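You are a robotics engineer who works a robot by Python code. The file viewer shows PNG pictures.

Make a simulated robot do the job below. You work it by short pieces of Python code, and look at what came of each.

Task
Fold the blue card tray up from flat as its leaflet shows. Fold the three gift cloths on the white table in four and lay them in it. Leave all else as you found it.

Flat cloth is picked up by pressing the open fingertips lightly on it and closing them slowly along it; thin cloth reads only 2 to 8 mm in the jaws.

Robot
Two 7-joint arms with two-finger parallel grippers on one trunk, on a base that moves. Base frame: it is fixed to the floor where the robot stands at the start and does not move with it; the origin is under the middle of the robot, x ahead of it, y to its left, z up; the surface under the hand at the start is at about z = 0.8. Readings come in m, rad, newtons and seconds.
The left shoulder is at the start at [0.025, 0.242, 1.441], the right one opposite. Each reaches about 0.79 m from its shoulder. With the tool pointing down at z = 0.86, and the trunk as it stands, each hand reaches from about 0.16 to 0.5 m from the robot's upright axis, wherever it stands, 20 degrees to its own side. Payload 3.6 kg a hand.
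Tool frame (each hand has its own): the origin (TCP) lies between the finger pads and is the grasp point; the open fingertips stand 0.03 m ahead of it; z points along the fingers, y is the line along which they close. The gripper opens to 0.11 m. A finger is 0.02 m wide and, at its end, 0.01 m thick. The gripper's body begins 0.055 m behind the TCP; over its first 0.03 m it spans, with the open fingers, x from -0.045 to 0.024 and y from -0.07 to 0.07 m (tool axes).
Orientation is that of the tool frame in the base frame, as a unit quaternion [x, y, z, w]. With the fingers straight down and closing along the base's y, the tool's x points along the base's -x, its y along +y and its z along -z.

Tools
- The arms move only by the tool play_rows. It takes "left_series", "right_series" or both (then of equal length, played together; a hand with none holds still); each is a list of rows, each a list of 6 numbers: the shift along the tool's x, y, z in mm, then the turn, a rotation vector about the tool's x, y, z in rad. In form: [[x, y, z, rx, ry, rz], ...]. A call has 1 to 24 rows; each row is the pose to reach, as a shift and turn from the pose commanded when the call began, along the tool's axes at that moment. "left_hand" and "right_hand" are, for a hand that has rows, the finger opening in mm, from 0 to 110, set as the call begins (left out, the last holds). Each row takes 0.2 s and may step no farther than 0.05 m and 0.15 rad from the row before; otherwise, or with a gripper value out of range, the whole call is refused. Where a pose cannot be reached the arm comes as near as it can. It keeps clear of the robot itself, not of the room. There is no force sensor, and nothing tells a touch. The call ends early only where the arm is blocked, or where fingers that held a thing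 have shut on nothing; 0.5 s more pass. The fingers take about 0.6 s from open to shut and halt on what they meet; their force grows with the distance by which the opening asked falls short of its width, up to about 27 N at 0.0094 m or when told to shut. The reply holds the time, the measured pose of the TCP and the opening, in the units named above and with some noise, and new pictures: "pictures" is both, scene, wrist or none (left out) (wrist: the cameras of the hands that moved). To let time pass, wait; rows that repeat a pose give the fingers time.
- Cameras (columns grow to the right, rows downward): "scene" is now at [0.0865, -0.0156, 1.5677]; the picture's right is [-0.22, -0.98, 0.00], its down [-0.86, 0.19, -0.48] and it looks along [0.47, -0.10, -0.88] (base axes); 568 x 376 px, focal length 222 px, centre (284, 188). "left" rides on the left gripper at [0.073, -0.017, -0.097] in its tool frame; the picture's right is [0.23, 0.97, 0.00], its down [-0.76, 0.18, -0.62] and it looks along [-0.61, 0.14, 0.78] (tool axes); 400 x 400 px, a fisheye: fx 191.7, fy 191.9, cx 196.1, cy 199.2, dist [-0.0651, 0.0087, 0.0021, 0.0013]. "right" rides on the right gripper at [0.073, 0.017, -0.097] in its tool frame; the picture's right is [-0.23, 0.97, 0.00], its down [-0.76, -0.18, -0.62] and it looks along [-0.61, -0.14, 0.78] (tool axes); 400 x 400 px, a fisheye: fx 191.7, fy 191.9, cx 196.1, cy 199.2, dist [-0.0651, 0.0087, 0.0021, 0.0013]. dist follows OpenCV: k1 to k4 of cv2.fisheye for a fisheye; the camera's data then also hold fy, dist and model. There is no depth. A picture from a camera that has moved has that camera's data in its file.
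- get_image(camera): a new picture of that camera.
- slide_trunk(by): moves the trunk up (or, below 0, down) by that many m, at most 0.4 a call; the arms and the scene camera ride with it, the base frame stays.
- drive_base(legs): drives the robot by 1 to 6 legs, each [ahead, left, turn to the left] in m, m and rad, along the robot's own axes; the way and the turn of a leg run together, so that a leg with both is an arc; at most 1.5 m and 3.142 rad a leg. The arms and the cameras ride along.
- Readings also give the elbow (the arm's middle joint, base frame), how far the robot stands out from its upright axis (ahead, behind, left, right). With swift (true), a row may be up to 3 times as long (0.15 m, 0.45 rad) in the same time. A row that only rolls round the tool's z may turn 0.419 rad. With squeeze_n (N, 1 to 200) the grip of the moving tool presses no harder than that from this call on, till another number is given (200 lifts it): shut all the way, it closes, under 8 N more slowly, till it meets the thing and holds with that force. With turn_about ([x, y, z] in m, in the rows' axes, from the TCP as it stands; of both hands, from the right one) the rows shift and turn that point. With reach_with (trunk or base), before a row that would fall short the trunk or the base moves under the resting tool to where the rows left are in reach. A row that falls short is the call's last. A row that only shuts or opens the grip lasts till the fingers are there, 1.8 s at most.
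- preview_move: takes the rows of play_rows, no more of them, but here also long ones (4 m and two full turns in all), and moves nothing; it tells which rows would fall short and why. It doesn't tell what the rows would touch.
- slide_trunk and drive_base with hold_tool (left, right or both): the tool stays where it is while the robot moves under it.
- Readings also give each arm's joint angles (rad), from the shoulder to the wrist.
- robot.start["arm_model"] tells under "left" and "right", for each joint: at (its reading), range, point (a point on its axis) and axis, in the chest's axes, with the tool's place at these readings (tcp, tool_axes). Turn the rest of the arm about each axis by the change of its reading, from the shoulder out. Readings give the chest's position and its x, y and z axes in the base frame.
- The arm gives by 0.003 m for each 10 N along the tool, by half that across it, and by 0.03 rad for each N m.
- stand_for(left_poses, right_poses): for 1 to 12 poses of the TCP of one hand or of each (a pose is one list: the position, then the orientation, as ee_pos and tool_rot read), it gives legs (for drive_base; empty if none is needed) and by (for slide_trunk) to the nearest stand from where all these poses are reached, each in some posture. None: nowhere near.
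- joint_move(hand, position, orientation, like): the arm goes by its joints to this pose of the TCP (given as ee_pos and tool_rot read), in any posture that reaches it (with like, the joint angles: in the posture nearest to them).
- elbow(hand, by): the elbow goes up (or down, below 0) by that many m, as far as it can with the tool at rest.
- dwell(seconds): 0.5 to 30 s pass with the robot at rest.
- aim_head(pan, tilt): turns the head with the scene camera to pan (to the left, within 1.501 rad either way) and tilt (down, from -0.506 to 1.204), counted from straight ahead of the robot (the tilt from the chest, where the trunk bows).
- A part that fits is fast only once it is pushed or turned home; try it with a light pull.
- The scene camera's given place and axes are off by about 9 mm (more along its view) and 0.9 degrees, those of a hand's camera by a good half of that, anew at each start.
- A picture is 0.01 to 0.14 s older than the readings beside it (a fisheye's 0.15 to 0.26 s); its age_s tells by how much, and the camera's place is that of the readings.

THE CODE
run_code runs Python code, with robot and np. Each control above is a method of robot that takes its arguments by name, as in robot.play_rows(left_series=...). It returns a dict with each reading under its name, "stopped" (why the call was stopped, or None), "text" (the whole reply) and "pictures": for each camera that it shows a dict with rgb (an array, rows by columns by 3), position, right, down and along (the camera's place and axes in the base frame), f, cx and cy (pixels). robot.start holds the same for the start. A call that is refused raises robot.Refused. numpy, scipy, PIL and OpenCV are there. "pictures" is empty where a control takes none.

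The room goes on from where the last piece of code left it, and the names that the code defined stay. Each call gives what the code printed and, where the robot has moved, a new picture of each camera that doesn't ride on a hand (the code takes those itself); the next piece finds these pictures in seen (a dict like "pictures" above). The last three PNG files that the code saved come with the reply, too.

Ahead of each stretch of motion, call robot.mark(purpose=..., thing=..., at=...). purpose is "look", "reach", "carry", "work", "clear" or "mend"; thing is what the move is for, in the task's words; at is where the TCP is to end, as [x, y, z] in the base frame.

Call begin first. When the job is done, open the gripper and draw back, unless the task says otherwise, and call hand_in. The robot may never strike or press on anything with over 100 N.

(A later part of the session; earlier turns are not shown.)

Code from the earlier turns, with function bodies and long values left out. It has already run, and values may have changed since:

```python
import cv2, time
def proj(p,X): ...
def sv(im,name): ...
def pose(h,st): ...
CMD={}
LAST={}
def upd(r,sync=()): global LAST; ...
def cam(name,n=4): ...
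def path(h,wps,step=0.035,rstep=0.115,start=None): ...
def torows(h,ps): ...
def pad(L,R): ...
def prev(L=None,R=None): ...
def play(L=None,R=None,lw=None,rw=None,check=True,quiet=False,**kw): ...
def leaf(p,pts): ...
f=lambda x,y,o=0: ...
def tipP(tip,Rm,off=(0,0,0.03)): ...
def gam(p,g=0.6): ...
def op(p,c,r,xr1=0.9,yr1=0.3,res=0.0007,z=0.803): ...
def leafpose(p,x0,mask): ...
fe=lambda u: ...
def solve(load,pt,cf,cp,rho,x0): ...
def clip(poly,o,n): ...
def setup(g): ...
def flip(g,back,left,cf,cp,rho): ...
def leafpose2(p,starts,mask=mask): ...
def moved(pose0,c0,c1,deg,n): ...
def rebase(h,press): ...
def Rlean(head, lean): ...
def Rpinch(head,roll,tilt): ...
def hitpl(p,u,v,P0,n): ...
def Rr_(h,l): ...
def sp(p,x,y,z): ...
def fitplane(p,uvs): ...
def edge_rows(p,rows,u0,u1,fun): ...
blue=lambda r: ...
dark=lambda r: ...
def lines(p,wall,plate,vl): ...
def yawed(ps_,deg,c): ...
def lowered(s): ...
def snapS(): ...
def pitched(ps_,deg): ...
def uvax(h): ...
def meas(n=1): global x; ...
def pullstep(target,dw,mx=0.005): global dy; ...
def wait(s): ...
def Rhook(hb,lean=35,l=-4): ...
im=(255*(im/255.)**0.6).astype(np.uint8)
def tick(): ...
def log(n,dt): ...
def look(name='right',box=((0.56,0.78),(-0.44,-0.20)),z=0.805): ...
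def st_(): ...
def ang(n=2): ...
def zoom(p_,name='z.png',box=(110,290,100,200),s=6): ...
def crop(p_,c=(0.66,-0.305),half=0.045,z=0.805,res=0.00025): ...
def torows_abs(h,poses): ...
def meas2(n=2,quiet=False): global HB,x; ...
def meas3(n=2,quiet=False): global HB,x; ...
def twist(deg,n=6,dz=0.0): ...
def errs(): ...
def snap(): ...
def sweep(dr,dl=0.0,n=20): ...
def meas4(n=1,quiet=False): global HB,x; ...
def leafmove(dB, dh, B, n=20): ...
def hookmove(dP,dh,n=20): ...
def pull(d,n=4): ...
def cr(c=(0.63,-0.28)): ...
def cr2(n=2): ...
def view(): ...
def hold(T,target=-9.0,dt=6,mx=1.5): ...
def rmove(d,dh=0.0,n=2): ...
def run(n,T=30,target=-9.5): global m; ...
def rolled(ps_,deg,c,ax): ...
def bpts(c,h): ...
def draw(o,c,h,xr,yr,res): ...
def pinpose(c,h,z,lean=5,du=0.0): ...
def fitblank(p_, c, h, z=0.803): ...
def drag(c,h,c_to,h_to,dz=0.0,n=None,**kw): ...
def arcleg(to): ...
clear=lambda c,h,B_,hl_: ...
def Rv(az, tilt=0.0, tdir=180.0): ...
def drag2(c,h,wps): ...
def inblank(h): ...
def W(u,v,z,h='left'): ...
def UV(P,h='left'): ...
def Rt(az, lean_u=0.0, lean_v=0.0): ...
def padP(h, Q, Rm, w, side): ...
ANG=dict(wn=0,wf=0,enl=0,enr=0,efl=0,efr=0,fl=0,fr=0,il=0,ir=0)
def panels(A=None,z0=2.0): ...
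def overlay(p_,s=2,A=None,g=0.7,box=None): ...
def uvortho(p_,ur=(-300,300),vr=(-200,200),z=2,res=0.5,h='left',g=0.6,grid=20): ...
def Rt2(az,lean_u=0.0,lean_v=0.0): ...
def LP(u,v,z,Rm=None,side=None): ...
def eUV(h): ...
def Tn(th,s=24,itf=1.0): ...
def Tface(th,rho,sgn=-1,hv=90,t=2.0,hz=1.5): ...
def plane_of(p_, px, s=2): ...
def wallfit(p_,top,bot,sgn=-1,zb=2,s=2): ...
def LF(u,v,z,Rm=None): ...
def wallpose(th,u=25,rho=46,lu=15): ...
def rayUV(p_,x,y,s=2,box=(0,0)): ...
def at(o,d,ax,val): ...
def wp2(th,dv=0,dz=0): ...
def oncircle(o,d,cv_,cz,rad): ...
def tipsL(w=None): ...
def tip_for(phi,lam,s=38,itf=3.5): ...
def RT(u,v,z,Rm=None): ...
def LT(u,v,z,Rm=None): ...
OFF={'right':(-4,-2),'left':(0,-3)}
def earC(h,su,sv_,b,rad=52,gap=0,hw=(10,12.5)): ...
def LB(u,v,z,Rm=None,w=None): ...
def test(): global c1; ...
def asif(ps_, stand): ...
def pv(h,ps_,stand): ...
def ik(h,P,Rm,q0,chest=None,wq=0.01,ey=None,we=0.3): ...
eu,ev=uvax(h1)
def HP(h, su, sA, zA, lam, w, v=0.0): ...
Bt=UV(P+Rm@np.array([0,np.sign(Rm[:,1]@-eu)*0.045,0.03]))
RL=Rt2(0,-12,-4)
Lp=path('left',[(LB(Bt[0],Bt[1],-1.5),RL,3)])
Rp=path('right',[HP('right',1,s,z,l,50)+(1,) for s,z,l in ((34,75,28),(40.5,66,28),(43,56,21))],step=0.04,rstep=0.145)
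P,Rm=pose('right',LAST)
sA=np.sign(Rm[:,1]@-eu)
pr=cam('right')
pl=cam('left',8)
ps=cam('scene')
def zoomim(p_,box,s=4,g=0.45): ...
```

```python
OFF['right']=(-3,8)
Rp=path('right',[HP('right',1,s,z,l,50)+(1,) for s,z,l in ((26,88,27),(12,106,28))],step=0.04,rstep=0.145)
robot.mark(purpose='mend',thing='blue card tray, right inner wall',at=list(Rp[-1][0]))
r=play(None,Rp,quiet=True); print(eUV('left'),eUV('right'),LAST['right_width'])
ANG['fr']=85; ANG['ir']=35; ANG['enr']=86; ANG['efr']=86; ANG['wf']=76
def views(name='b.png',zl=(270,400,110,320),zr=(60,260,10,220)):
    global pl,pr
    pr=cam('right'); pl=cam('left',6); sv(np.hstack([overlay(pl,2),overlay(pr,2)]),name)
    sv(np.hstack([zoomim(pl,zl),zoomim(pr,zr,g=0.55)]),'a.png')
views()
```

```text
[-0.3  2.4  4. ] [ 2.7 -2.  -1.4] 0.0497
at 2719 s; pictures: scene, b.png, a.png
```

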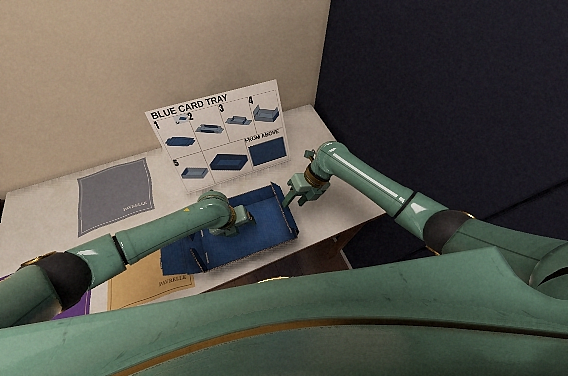

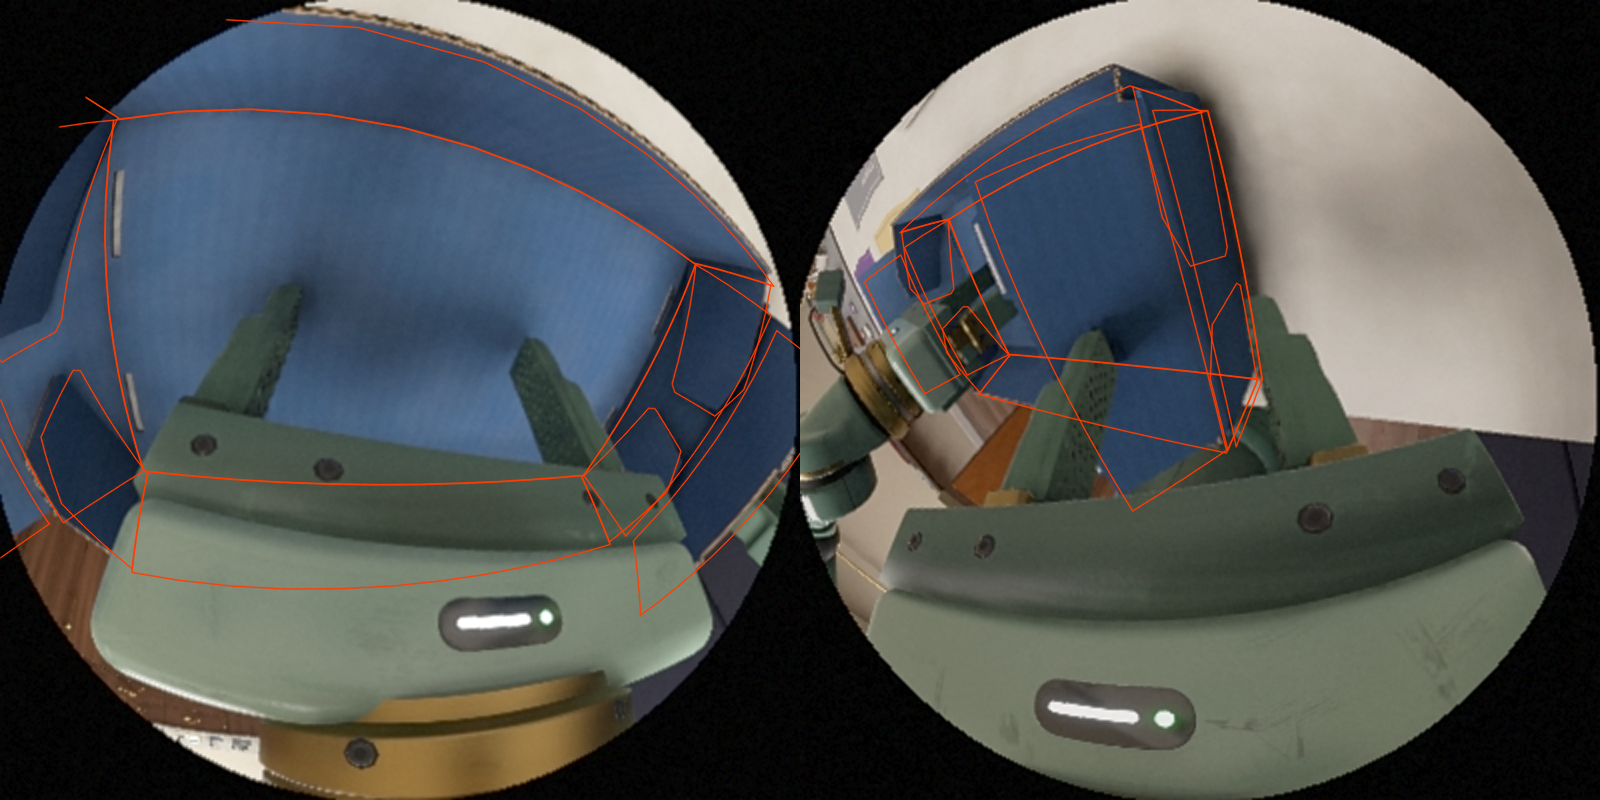

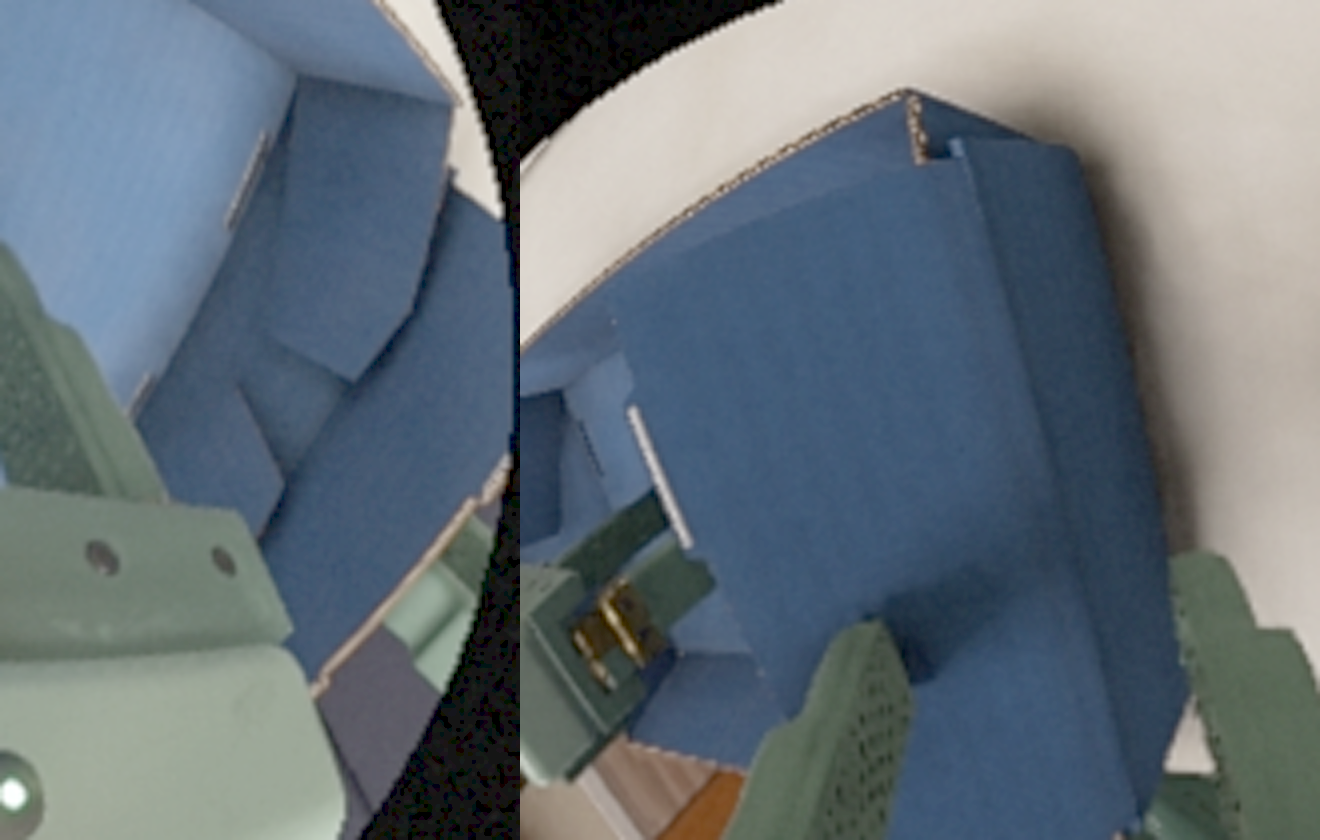

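```python
upd(LAST,('left','right'))
def zp(p_,X,Y,box=(60,10),x0=520,s=4): return rayUV(p_,X-x0,Y,s,box)
print('far bottom',at(*zp(pr,1075,148),2,0.5),'near bottom',at(*zp(pr,1190,690),2,0.5))
print('far top',[at(*zp(pr,955,140),2,z) for z in (60,63,66)],'wall corner',[at(*zp(pr,910,90),2,z) for z in (57,60,63)])
print('top line',[at(*zp(pr,1045,420),2,z) for z in (63,)],[at(*zp(pr,1130,800),2,z) for z in (63,)])
P,Rm=pose('right',LAST); sA=np.sign(Rm[:,1]@-eu)
print('A',UV(P+Rm@np.array([0,sA*0.025,0.03]),'right'),'B',UV(P+Rm@np.array([0,-sA*0.025,0.03]),'right'))
for nm,Q in (('A',P+Rm@np.array([0,sA*0.025,0.03])),('B',P+Rm@np.array([0,-sA*0.025,0.03]))):
    for dx in (-0.01,0.01): print(nm,(proj(pr,Q+Rm[:,0]*dx)-np.array([60,10])+0.5)*4+np.array([520,0]))
```

```text
far bottom [143.4  98.2   0.5] near bottom [142.9 -76.6   0.5]
far top [array([146.8,  98.3,  60. ]), array([148.7,  97.6,  63. ]), array([150.6,  97. ,  66. ])] wall corner [array([138.2, 114.7,  57. ]), array([140.2, 113.7,  60. ]), array([142.2, 112.7,  63. ])]
top line [array([151.4,  35.1,  63. ])] [array([149.3, -66.9,  63. ])]
A [134.9   6.  104.1] B [179.3   5.7  81.3]
A [914.3932 701.8126]
A [879.1479 611.4757]
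B [1177.8736  651.0317]
B [1160.6261  551.4697]
at 2719 s; pictures: none, as the robot has not moved
```

```python
OFF['right']=(-5.5,10.5)
RL=CMD['left'][1]
Lp=path('left',[(CMD['left'][0]-np.array([0,0,0.005]),RL,1)])
robot.mark(purpose='work',thing='blue card tray, right inner wall',at=list(HP('right',1,41,28,0,50)[0]))
r=play(Lp,path('right',[HP('right',1,19,95,28,50)+(1,),HP('right',1,28,81,28,50)+(1,)]),quiet=True); print(eUV('left'),eUV('right'),LAST['right_width'])
if eUV('right')[2]<3:
    r=play(None,path('right',[HP('right',1,33,72,28,50)+(1,)]),quiet=True); print(eUV('left'),eUV('right'),LAST['right_width'])
ANG['fr']=84; ANG['ir']=88; ANG['wf']=85; ANG['wn']=85
views()
```

```text
[-0.1  0.1  3.8] [-1.3 -0.6  1. ] 0.0503
[-0.1  0.1  3.8] [-2.  -0.2  2.1] 0.0507
at 2720 s; pictures: scene, b.png, a.png
```

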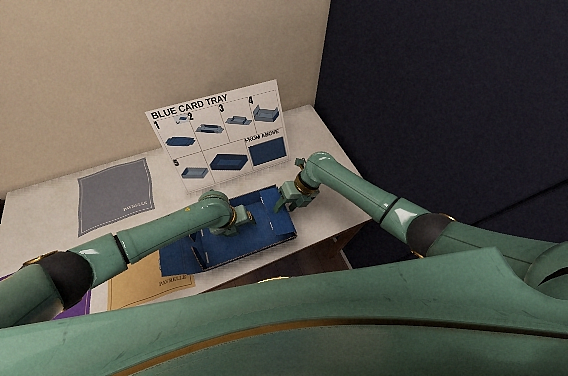

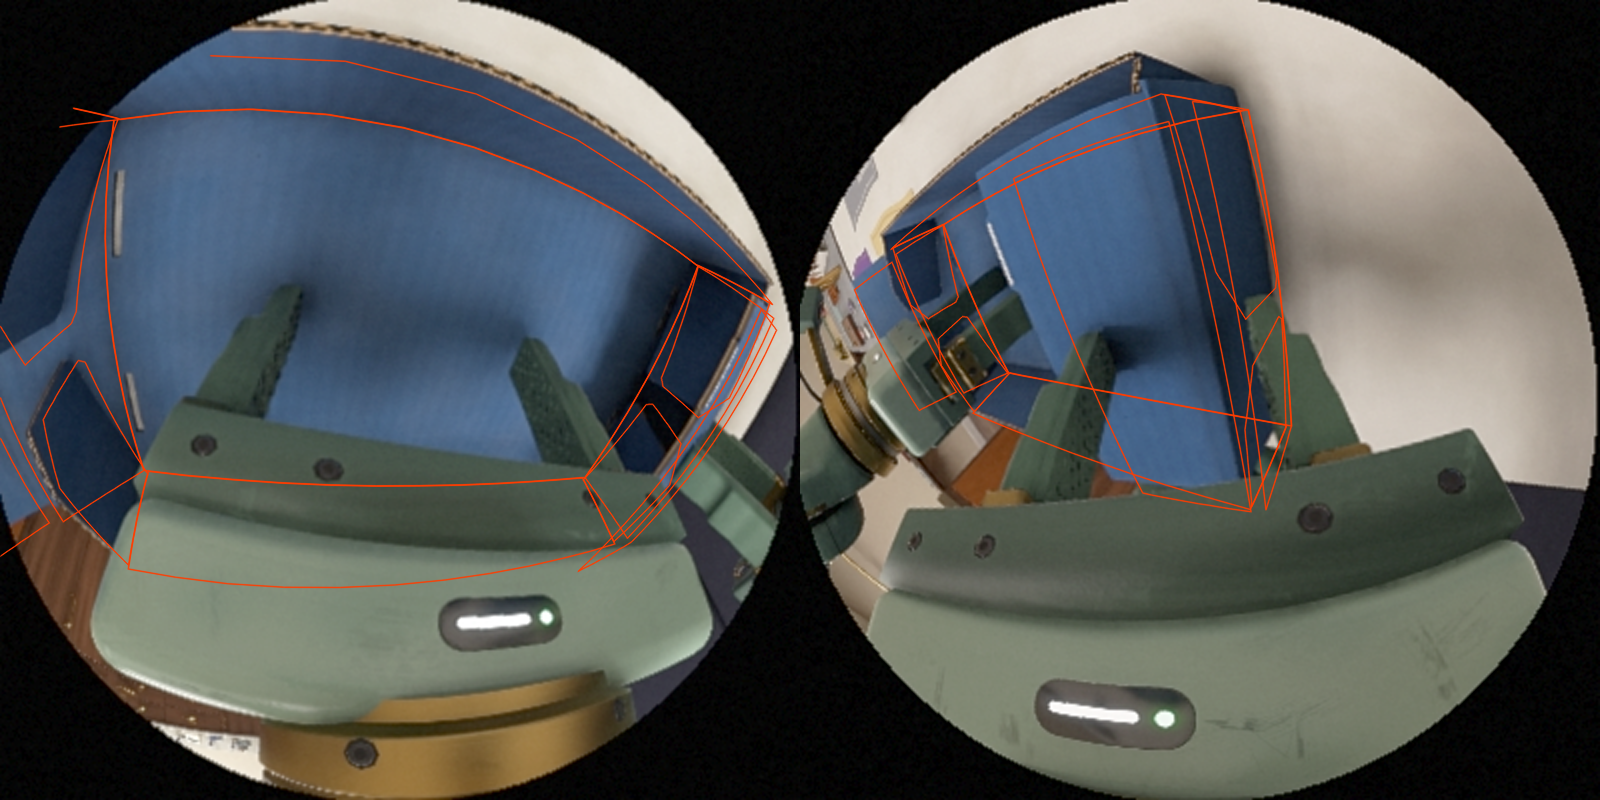

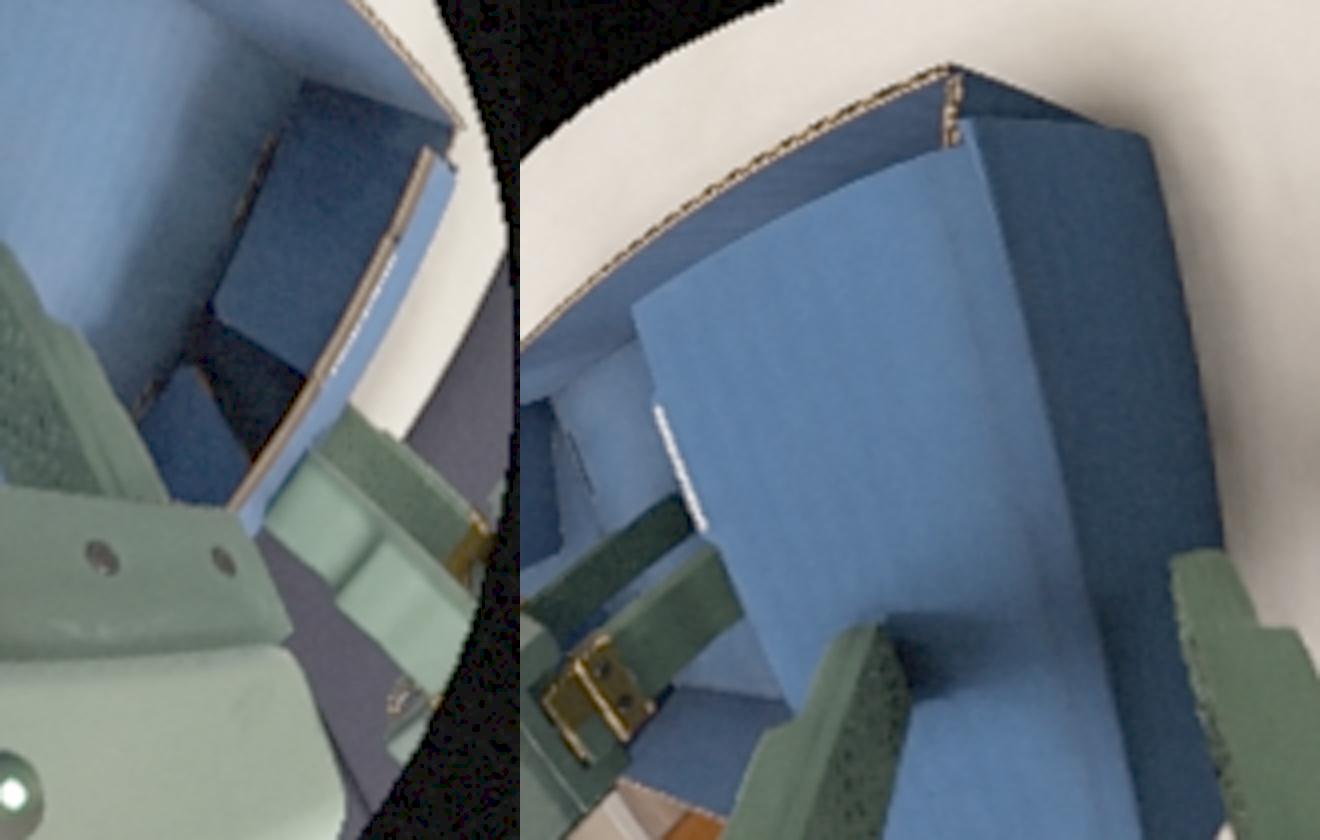

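```python
for s,z,l in ((35,65,28),(37,58,25),(39,51,19)):
    r=play(None,path('right',[HP('right',1,s,z,l,50)+(1,)]),quiet=True); e=eUV('right'); print((s,z,l),eUV('left'),e,LAST['right_width'])
    if e[2]>5: break
ANG['fr']=86; ANG['ir']=110; ANG['wf']=87; ANG['wn']=87
views()
```

```text
(35, 65, 28) [-0.1  0.1  3.8] [-1.3 -0.2  3.3] 0.0507
(37, 58, 25) [0.  0.  3.8] [ 1.1 -0.1  6.5] 0.0504
at 2721 s; pictures: scene, b.png, a.png
```

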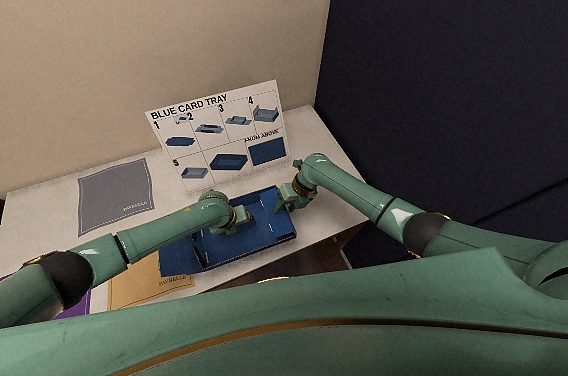

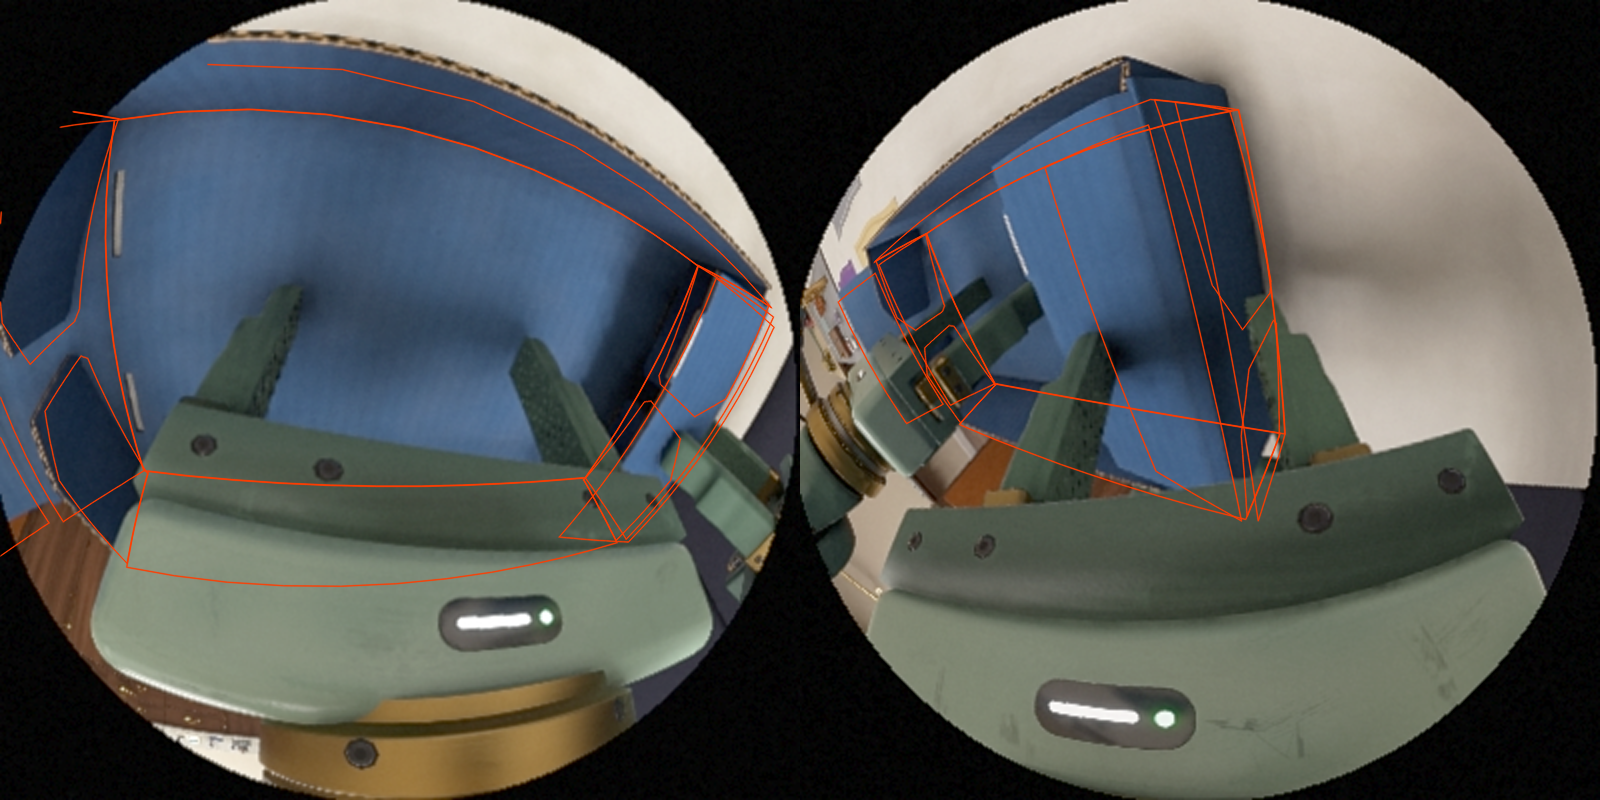

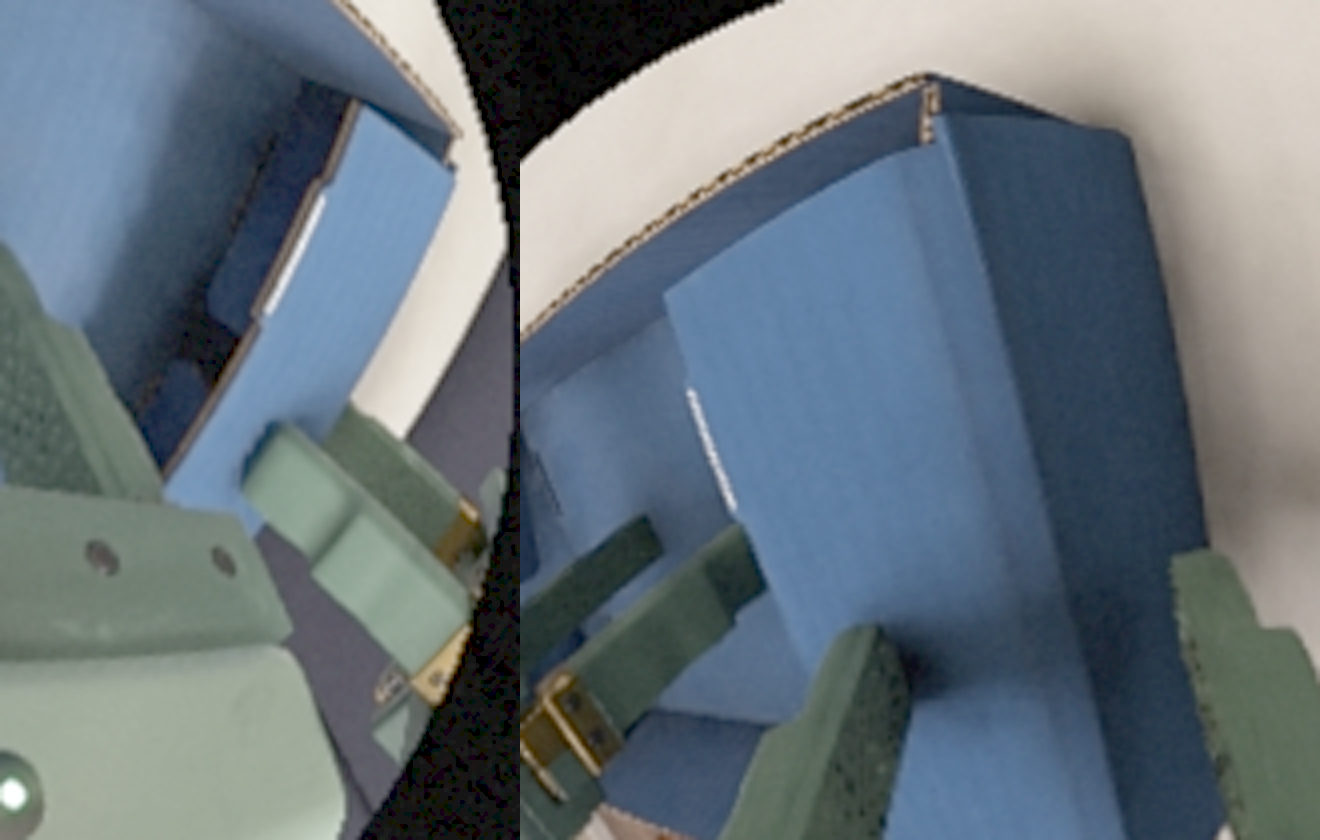

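```python
ANG['wf']=80; ANG['wn']=81; ANG['ir']=85
RL0=CMD['left'][1]; RL=Rt2(90,0,0); Rm=Rt2(25,-6,-2)
Lp=path('left',[(CMD['left'][0]+np.array([0,0,0.035]),RL0,1),(LT(-40,5,95,Rm),Rm),(LT(-155,0,86),RL)],rstep=0.14)
Rp=path('right',[HP('right',1,33,71,28,50)+(2,)])
print(len(Lp),prev(Lp,Rp))
robot.mark(purpose='mend',thing='blue card tray, left ears',at=list(Lp[-1][0]))
r=play(Lp,Rp,lw=96,quiet=True); print(eUV('left'),eUV('right'))
pl=cam('left',6); pr=cam('right'); sv(np.hstack([overlay(pl,2),overlay(pr,2)]),'b.png'); sv(uvortho(pl,(-240,-60),(-120,120),z=63,res=0.3),'a.png')
```

```text
14 every row is in reach
[-1.8 -1.1 -2.4] [-0.3  0.3  0. ]
at 2725 s; pictures: scene, b.png, a.png
```

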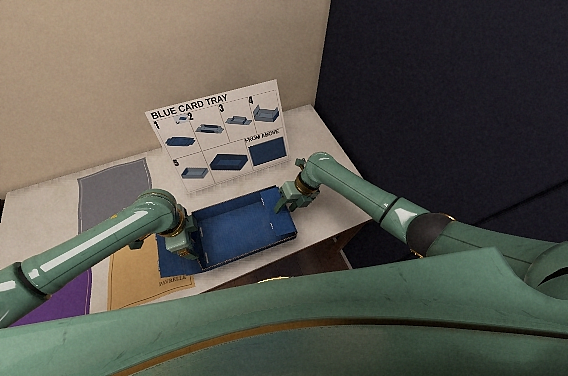

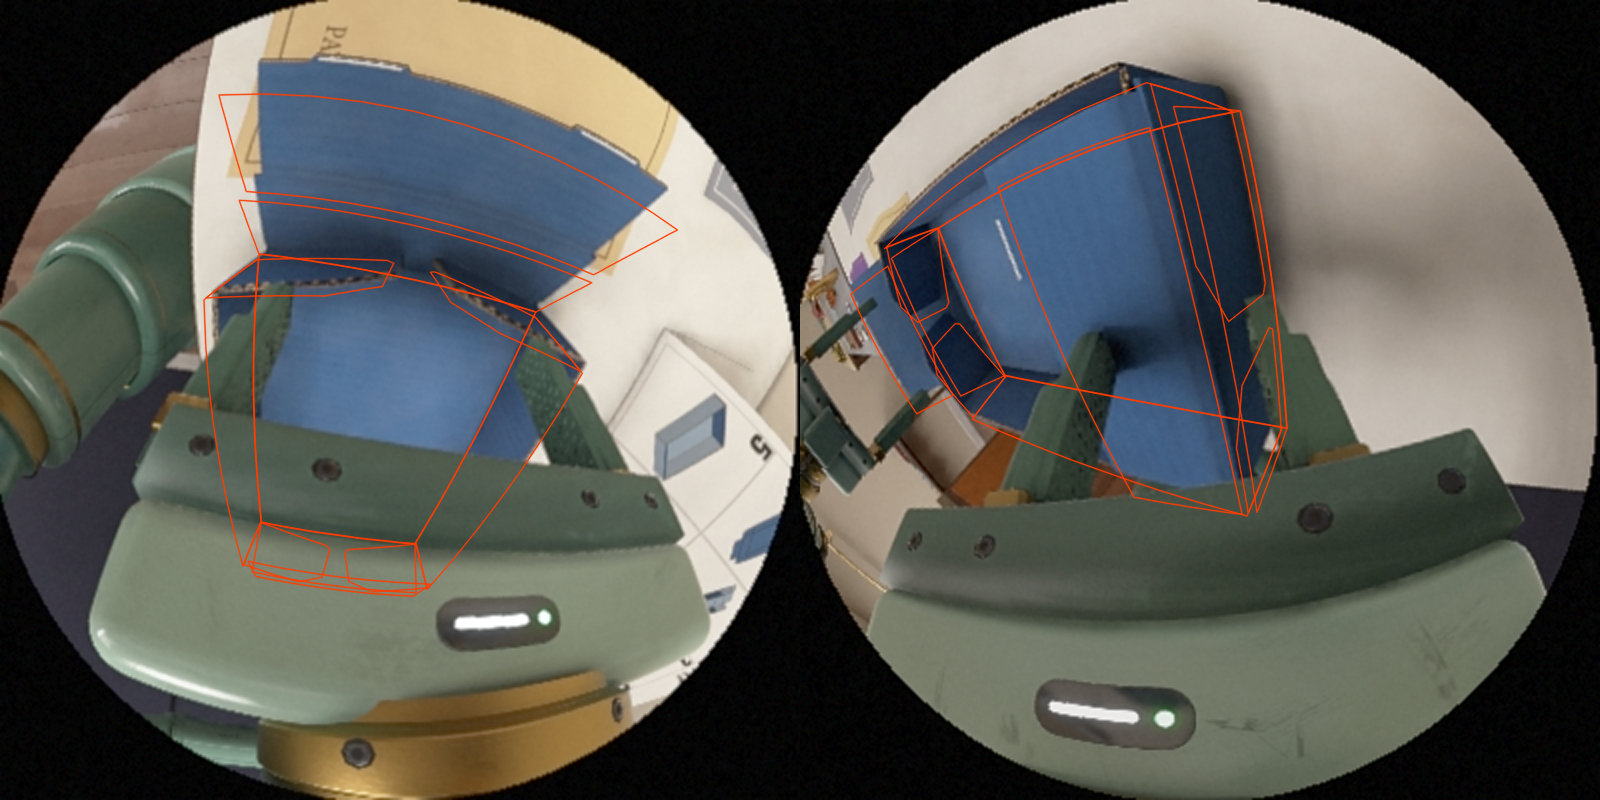

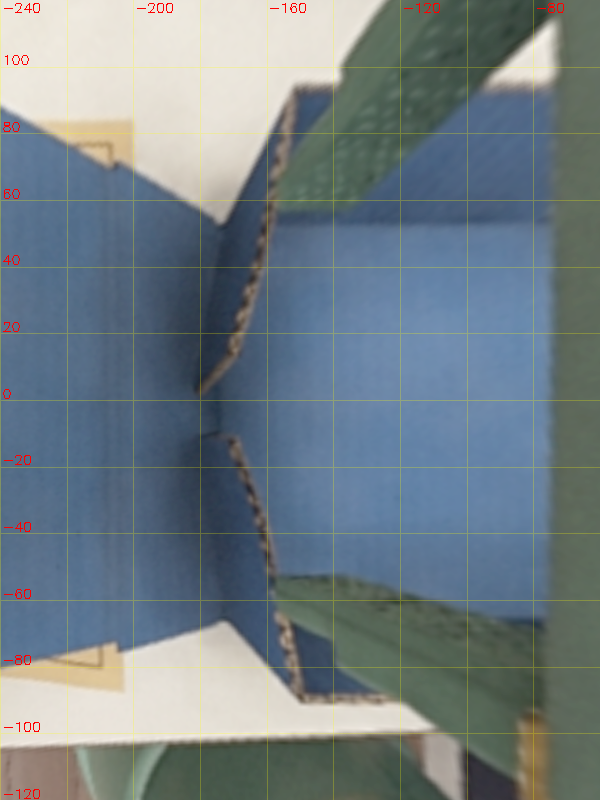

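```python
upd(LAST,('left',))
robot.mark(purpose='work',thing='blue card tray, left ears',at=list(LT(-152,2,54)))
r=play(path('left',[(LT(-157,2,66),RL,1),(LT(-157,2,59),RL,1)]),quiet=True); print(eUV('left'),eUV('right'),LAST['left_width'])
r=play(path('left',[(LT(-154,2,55),RL,1),(LT(-152,2,52),RL,1)]),lw=88,quiet=True); print(eUV('left'),eUV('right'),LAST['left_width'])
ANG['wf']=90; ANG['wn']=90; ANG['fl']=25; ANG['enl']=85; ANG['efl']=85
pl=cam('left',6); pr=cam('right'); sv(np.hstack([overlay(pl,2),overlay(pr,2)]),'b.png'); sv(np.hstack([uvortho(pl,(-240,-60),(-126,126),z=60,res=0.3),zoomim(pr,(60,260,10,220),g=0.55)]),'a.png')
```

```text
[0.4 0.8 4.3] [-0.2  0.2  0.1] 0.0948
[0.2 1.1 8.9] [-0.2 -0.5  0.1] 0.0851
at 2727 s; pictures: scene, b.png, a.png
```

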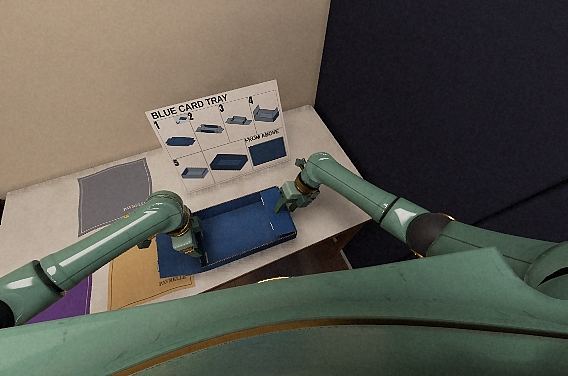

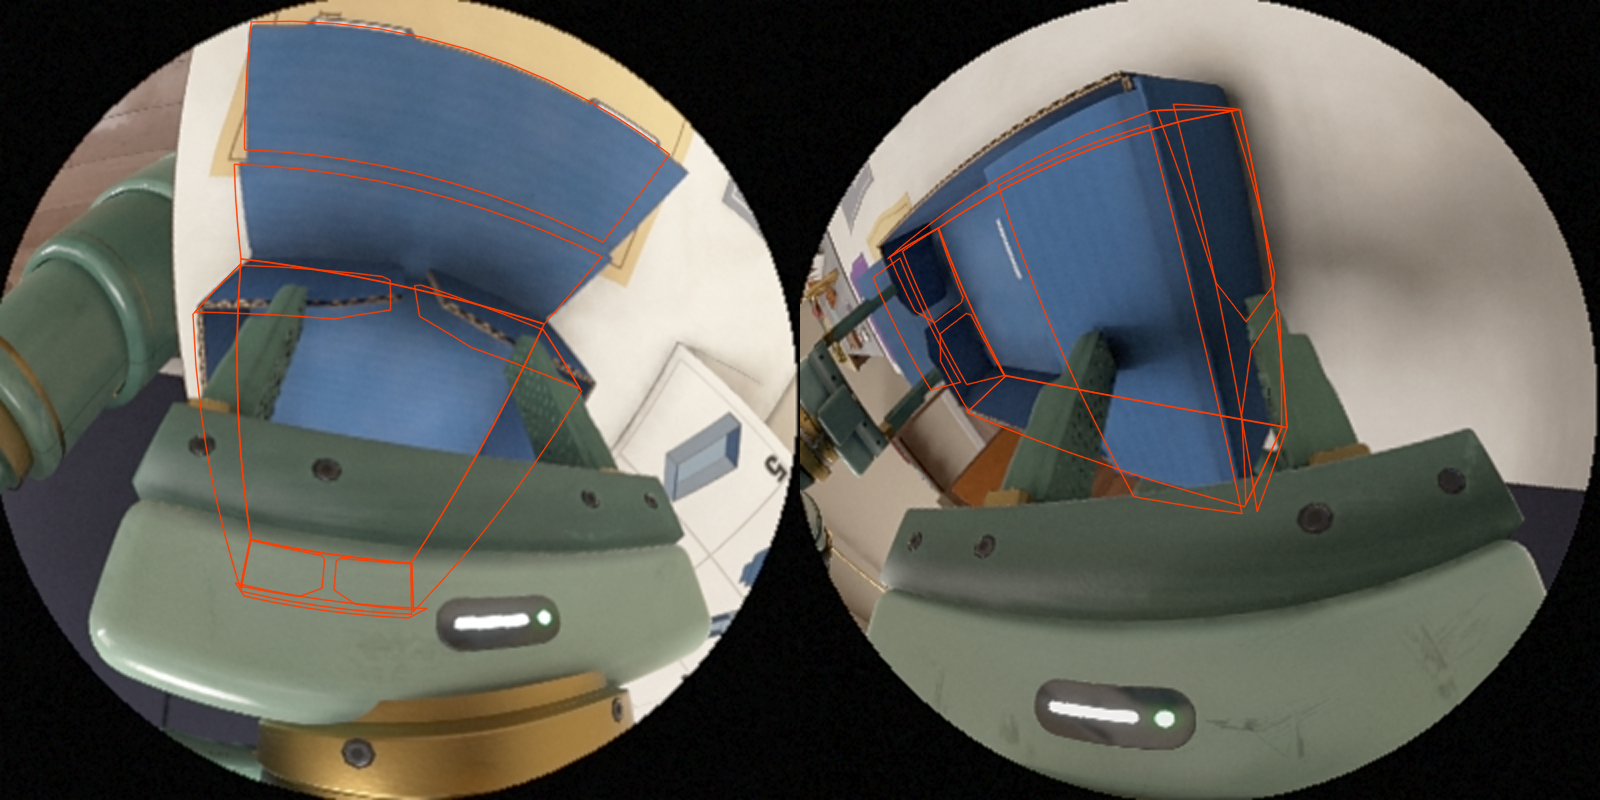

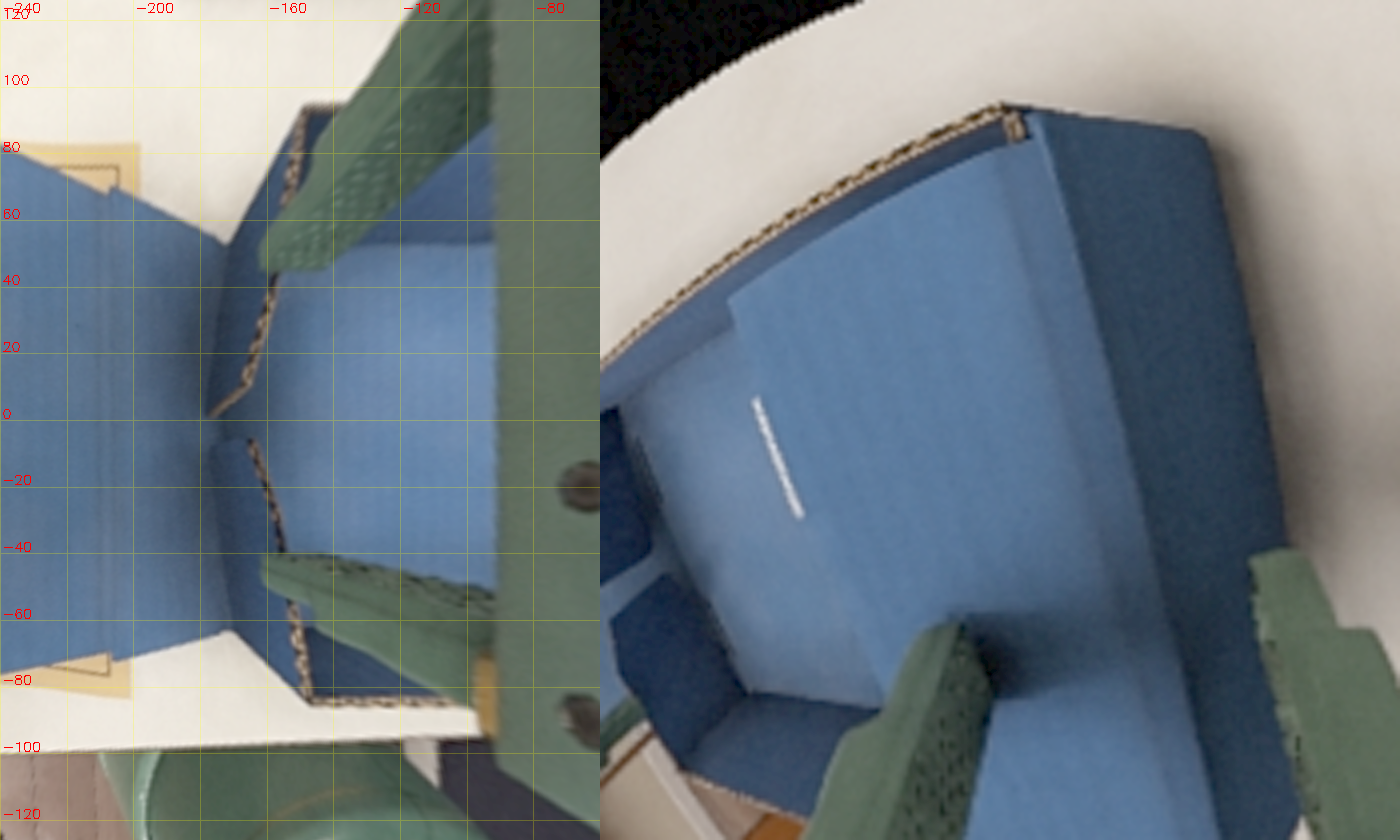

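```python
robot.mark(purpose='work',thing='blue card tray, right inner wall',at=list(HP('right',1,46,30,0,50)[0]))
for grp in (((35,64,28),(37,57,24)),((40,49,17),(43,42,10))):
    r=play(None,path('right',[HP('right',1,s,z,l,50)+(1,) for s,z,l in grp],rstep=0.145),quiet=True); e=eUV('right'); print(grp[-1],eUV('left'),e,LAST['right_width'])
    if e[2]>4.5: break
ANG['fr']=87; ANG['ir']=125
pl=cam('left',6); pr=cam('right'); sv(np.hstack([overlay(pl,2),overlay(pr,2)]),'b.png'); sv(zoomim(pr,(60,260,10,220),g=0.55),'a.png')
```

```text
(37, 57, 24) [0.4 1.2 8.8] [ 0.1 -1.  -0. ] 0.0499
(43, 42, 10) [0.7 1.2 8.8] [-1.3 -0.7 -0. ] 0.0499
at 2728 s; pictures: scene, b.png, a.png
```

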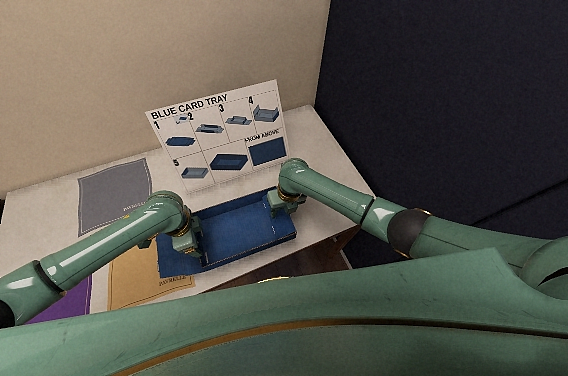

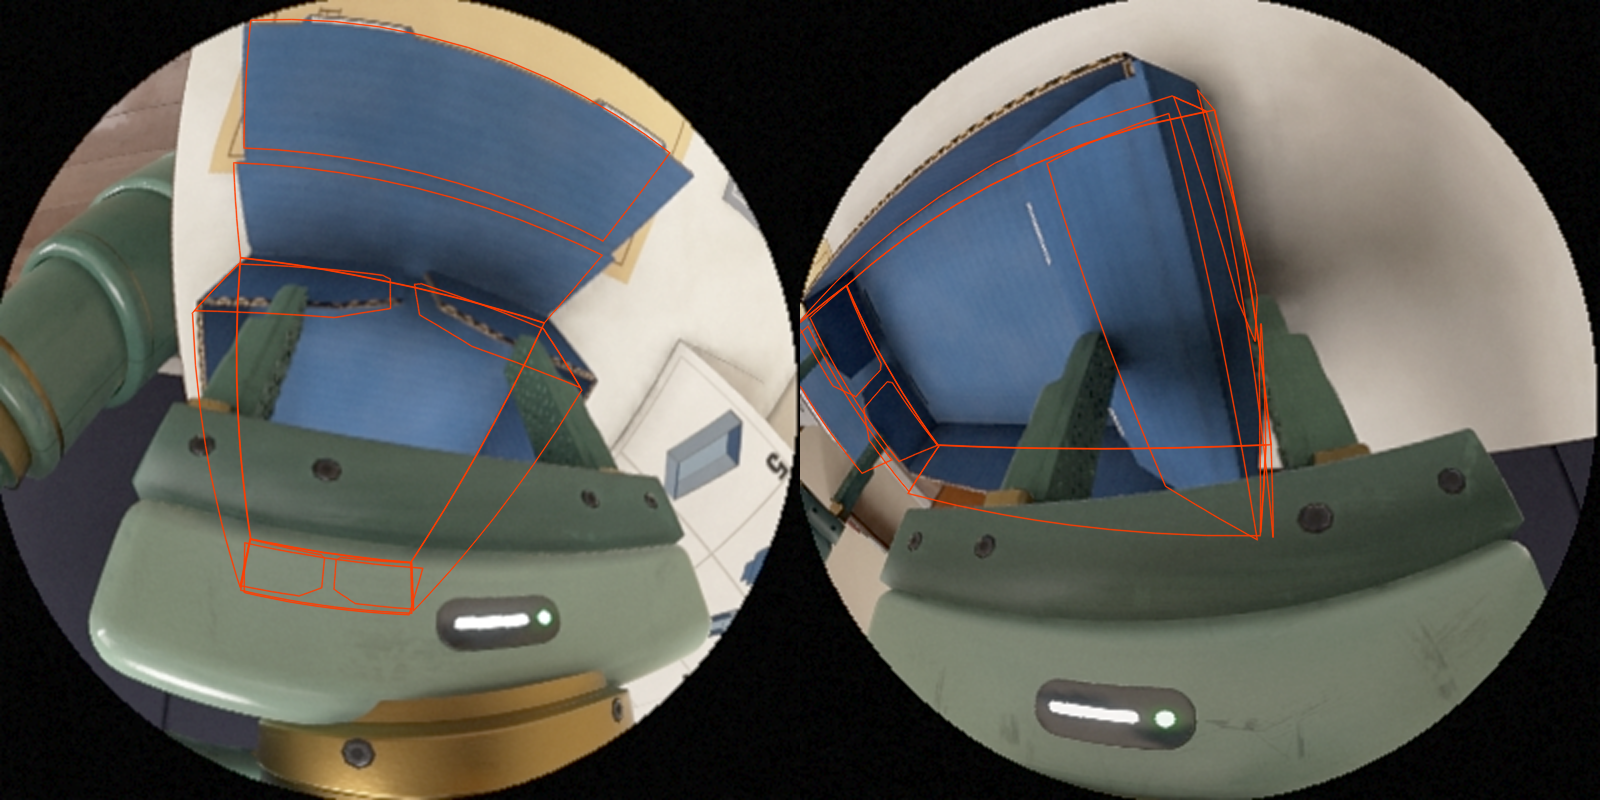

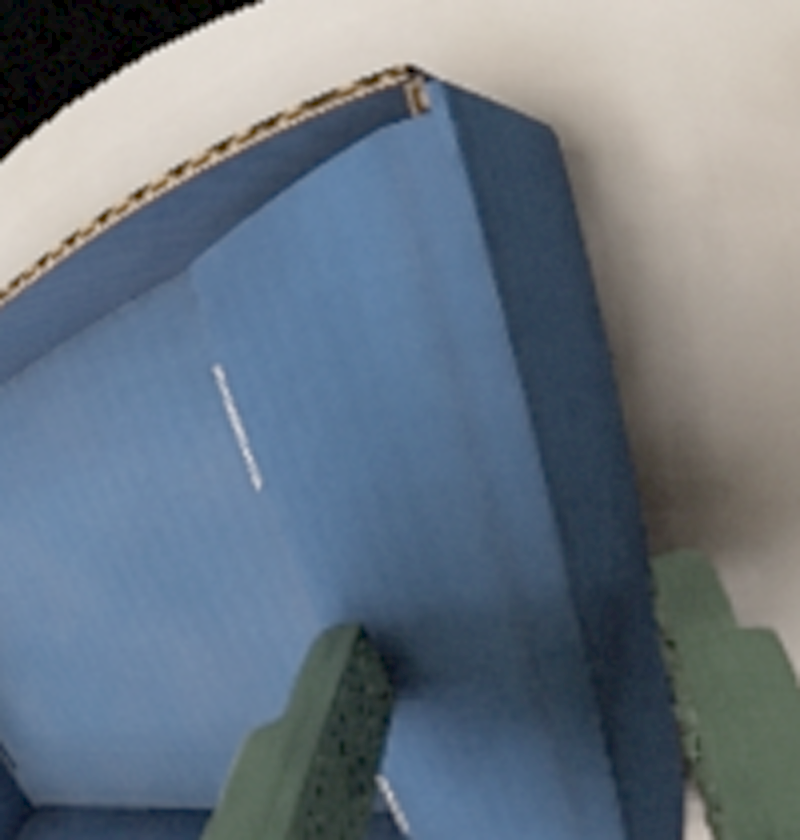

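```python
r=play(None,path('right',[HP('right',1,45,34,3,50)+(1,)],rstep=0.145),quiet=True); print(eUV('left'),eUV('right'),LAST['right_width'])
def HC(h,su,sC,z,v=0.0,lam=0):
    Rm=Rt2(0,su*lam,0); return (tipP(W(su*(147-sC)+OFF[h][0],v+OFF[h][1],z,h),Rm),Rm)
Rp=path('right',[HC('right',1,16,30)+(1,),HC('right',1,11,27)+(1,),HC('right',1,7,25)+(1,),HC('right',1,4,24)+(1,),HC('right',1,3,24)+(3,)])
r=play(None,Rp,rw=0,squeeze_n=25,quiet=True); print(eUV('left'),eUV('right'),LAST['right_width'])
ANG['fr']=90; ANG['ir']=180
pl=cam('left',6); pr=cam('right'); ps=cam('scene'); sv(np.hstack([overlay(pl,2),overlay(pr,2)]),'b.png'); sv(np.hstack([zoomim(pr,(60,260,10,220),g=0.55),zoomim(ps,(235,335,155,260),8,0.55)]),'a.png')
print(LAST['text'][-400:])
```

```text
[0.8 1.  8.7] [-0.6 -0.5 -0.2] 0.05
[1.9 1.  8.1] [-7.  -0.5  7.1] 0.0191
4]
right_elbow: [0.221, -0.3719, 1.134]
right joints allow a turn about the tool's z of: [2.269, -1.047]
trunk travel left (down, up): [-0.516, 0.247]
robot x, y, heading: [0.0783, -0.088, -0.163]
stands out: [0.48, 0.31, 0.5, 0.33]
chest position: [0.0815, -0.0879, 1.4019]
chest axes: [[0.9861, -0.1648, -0.0212], [0.1649, 0.9863, -0.0002], [0.0209, -0.0033, 0.9998]]
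head pan, tilt: [-0.15, 1.051]
at 2731 s; pictures: scene, b.png, a.png
```

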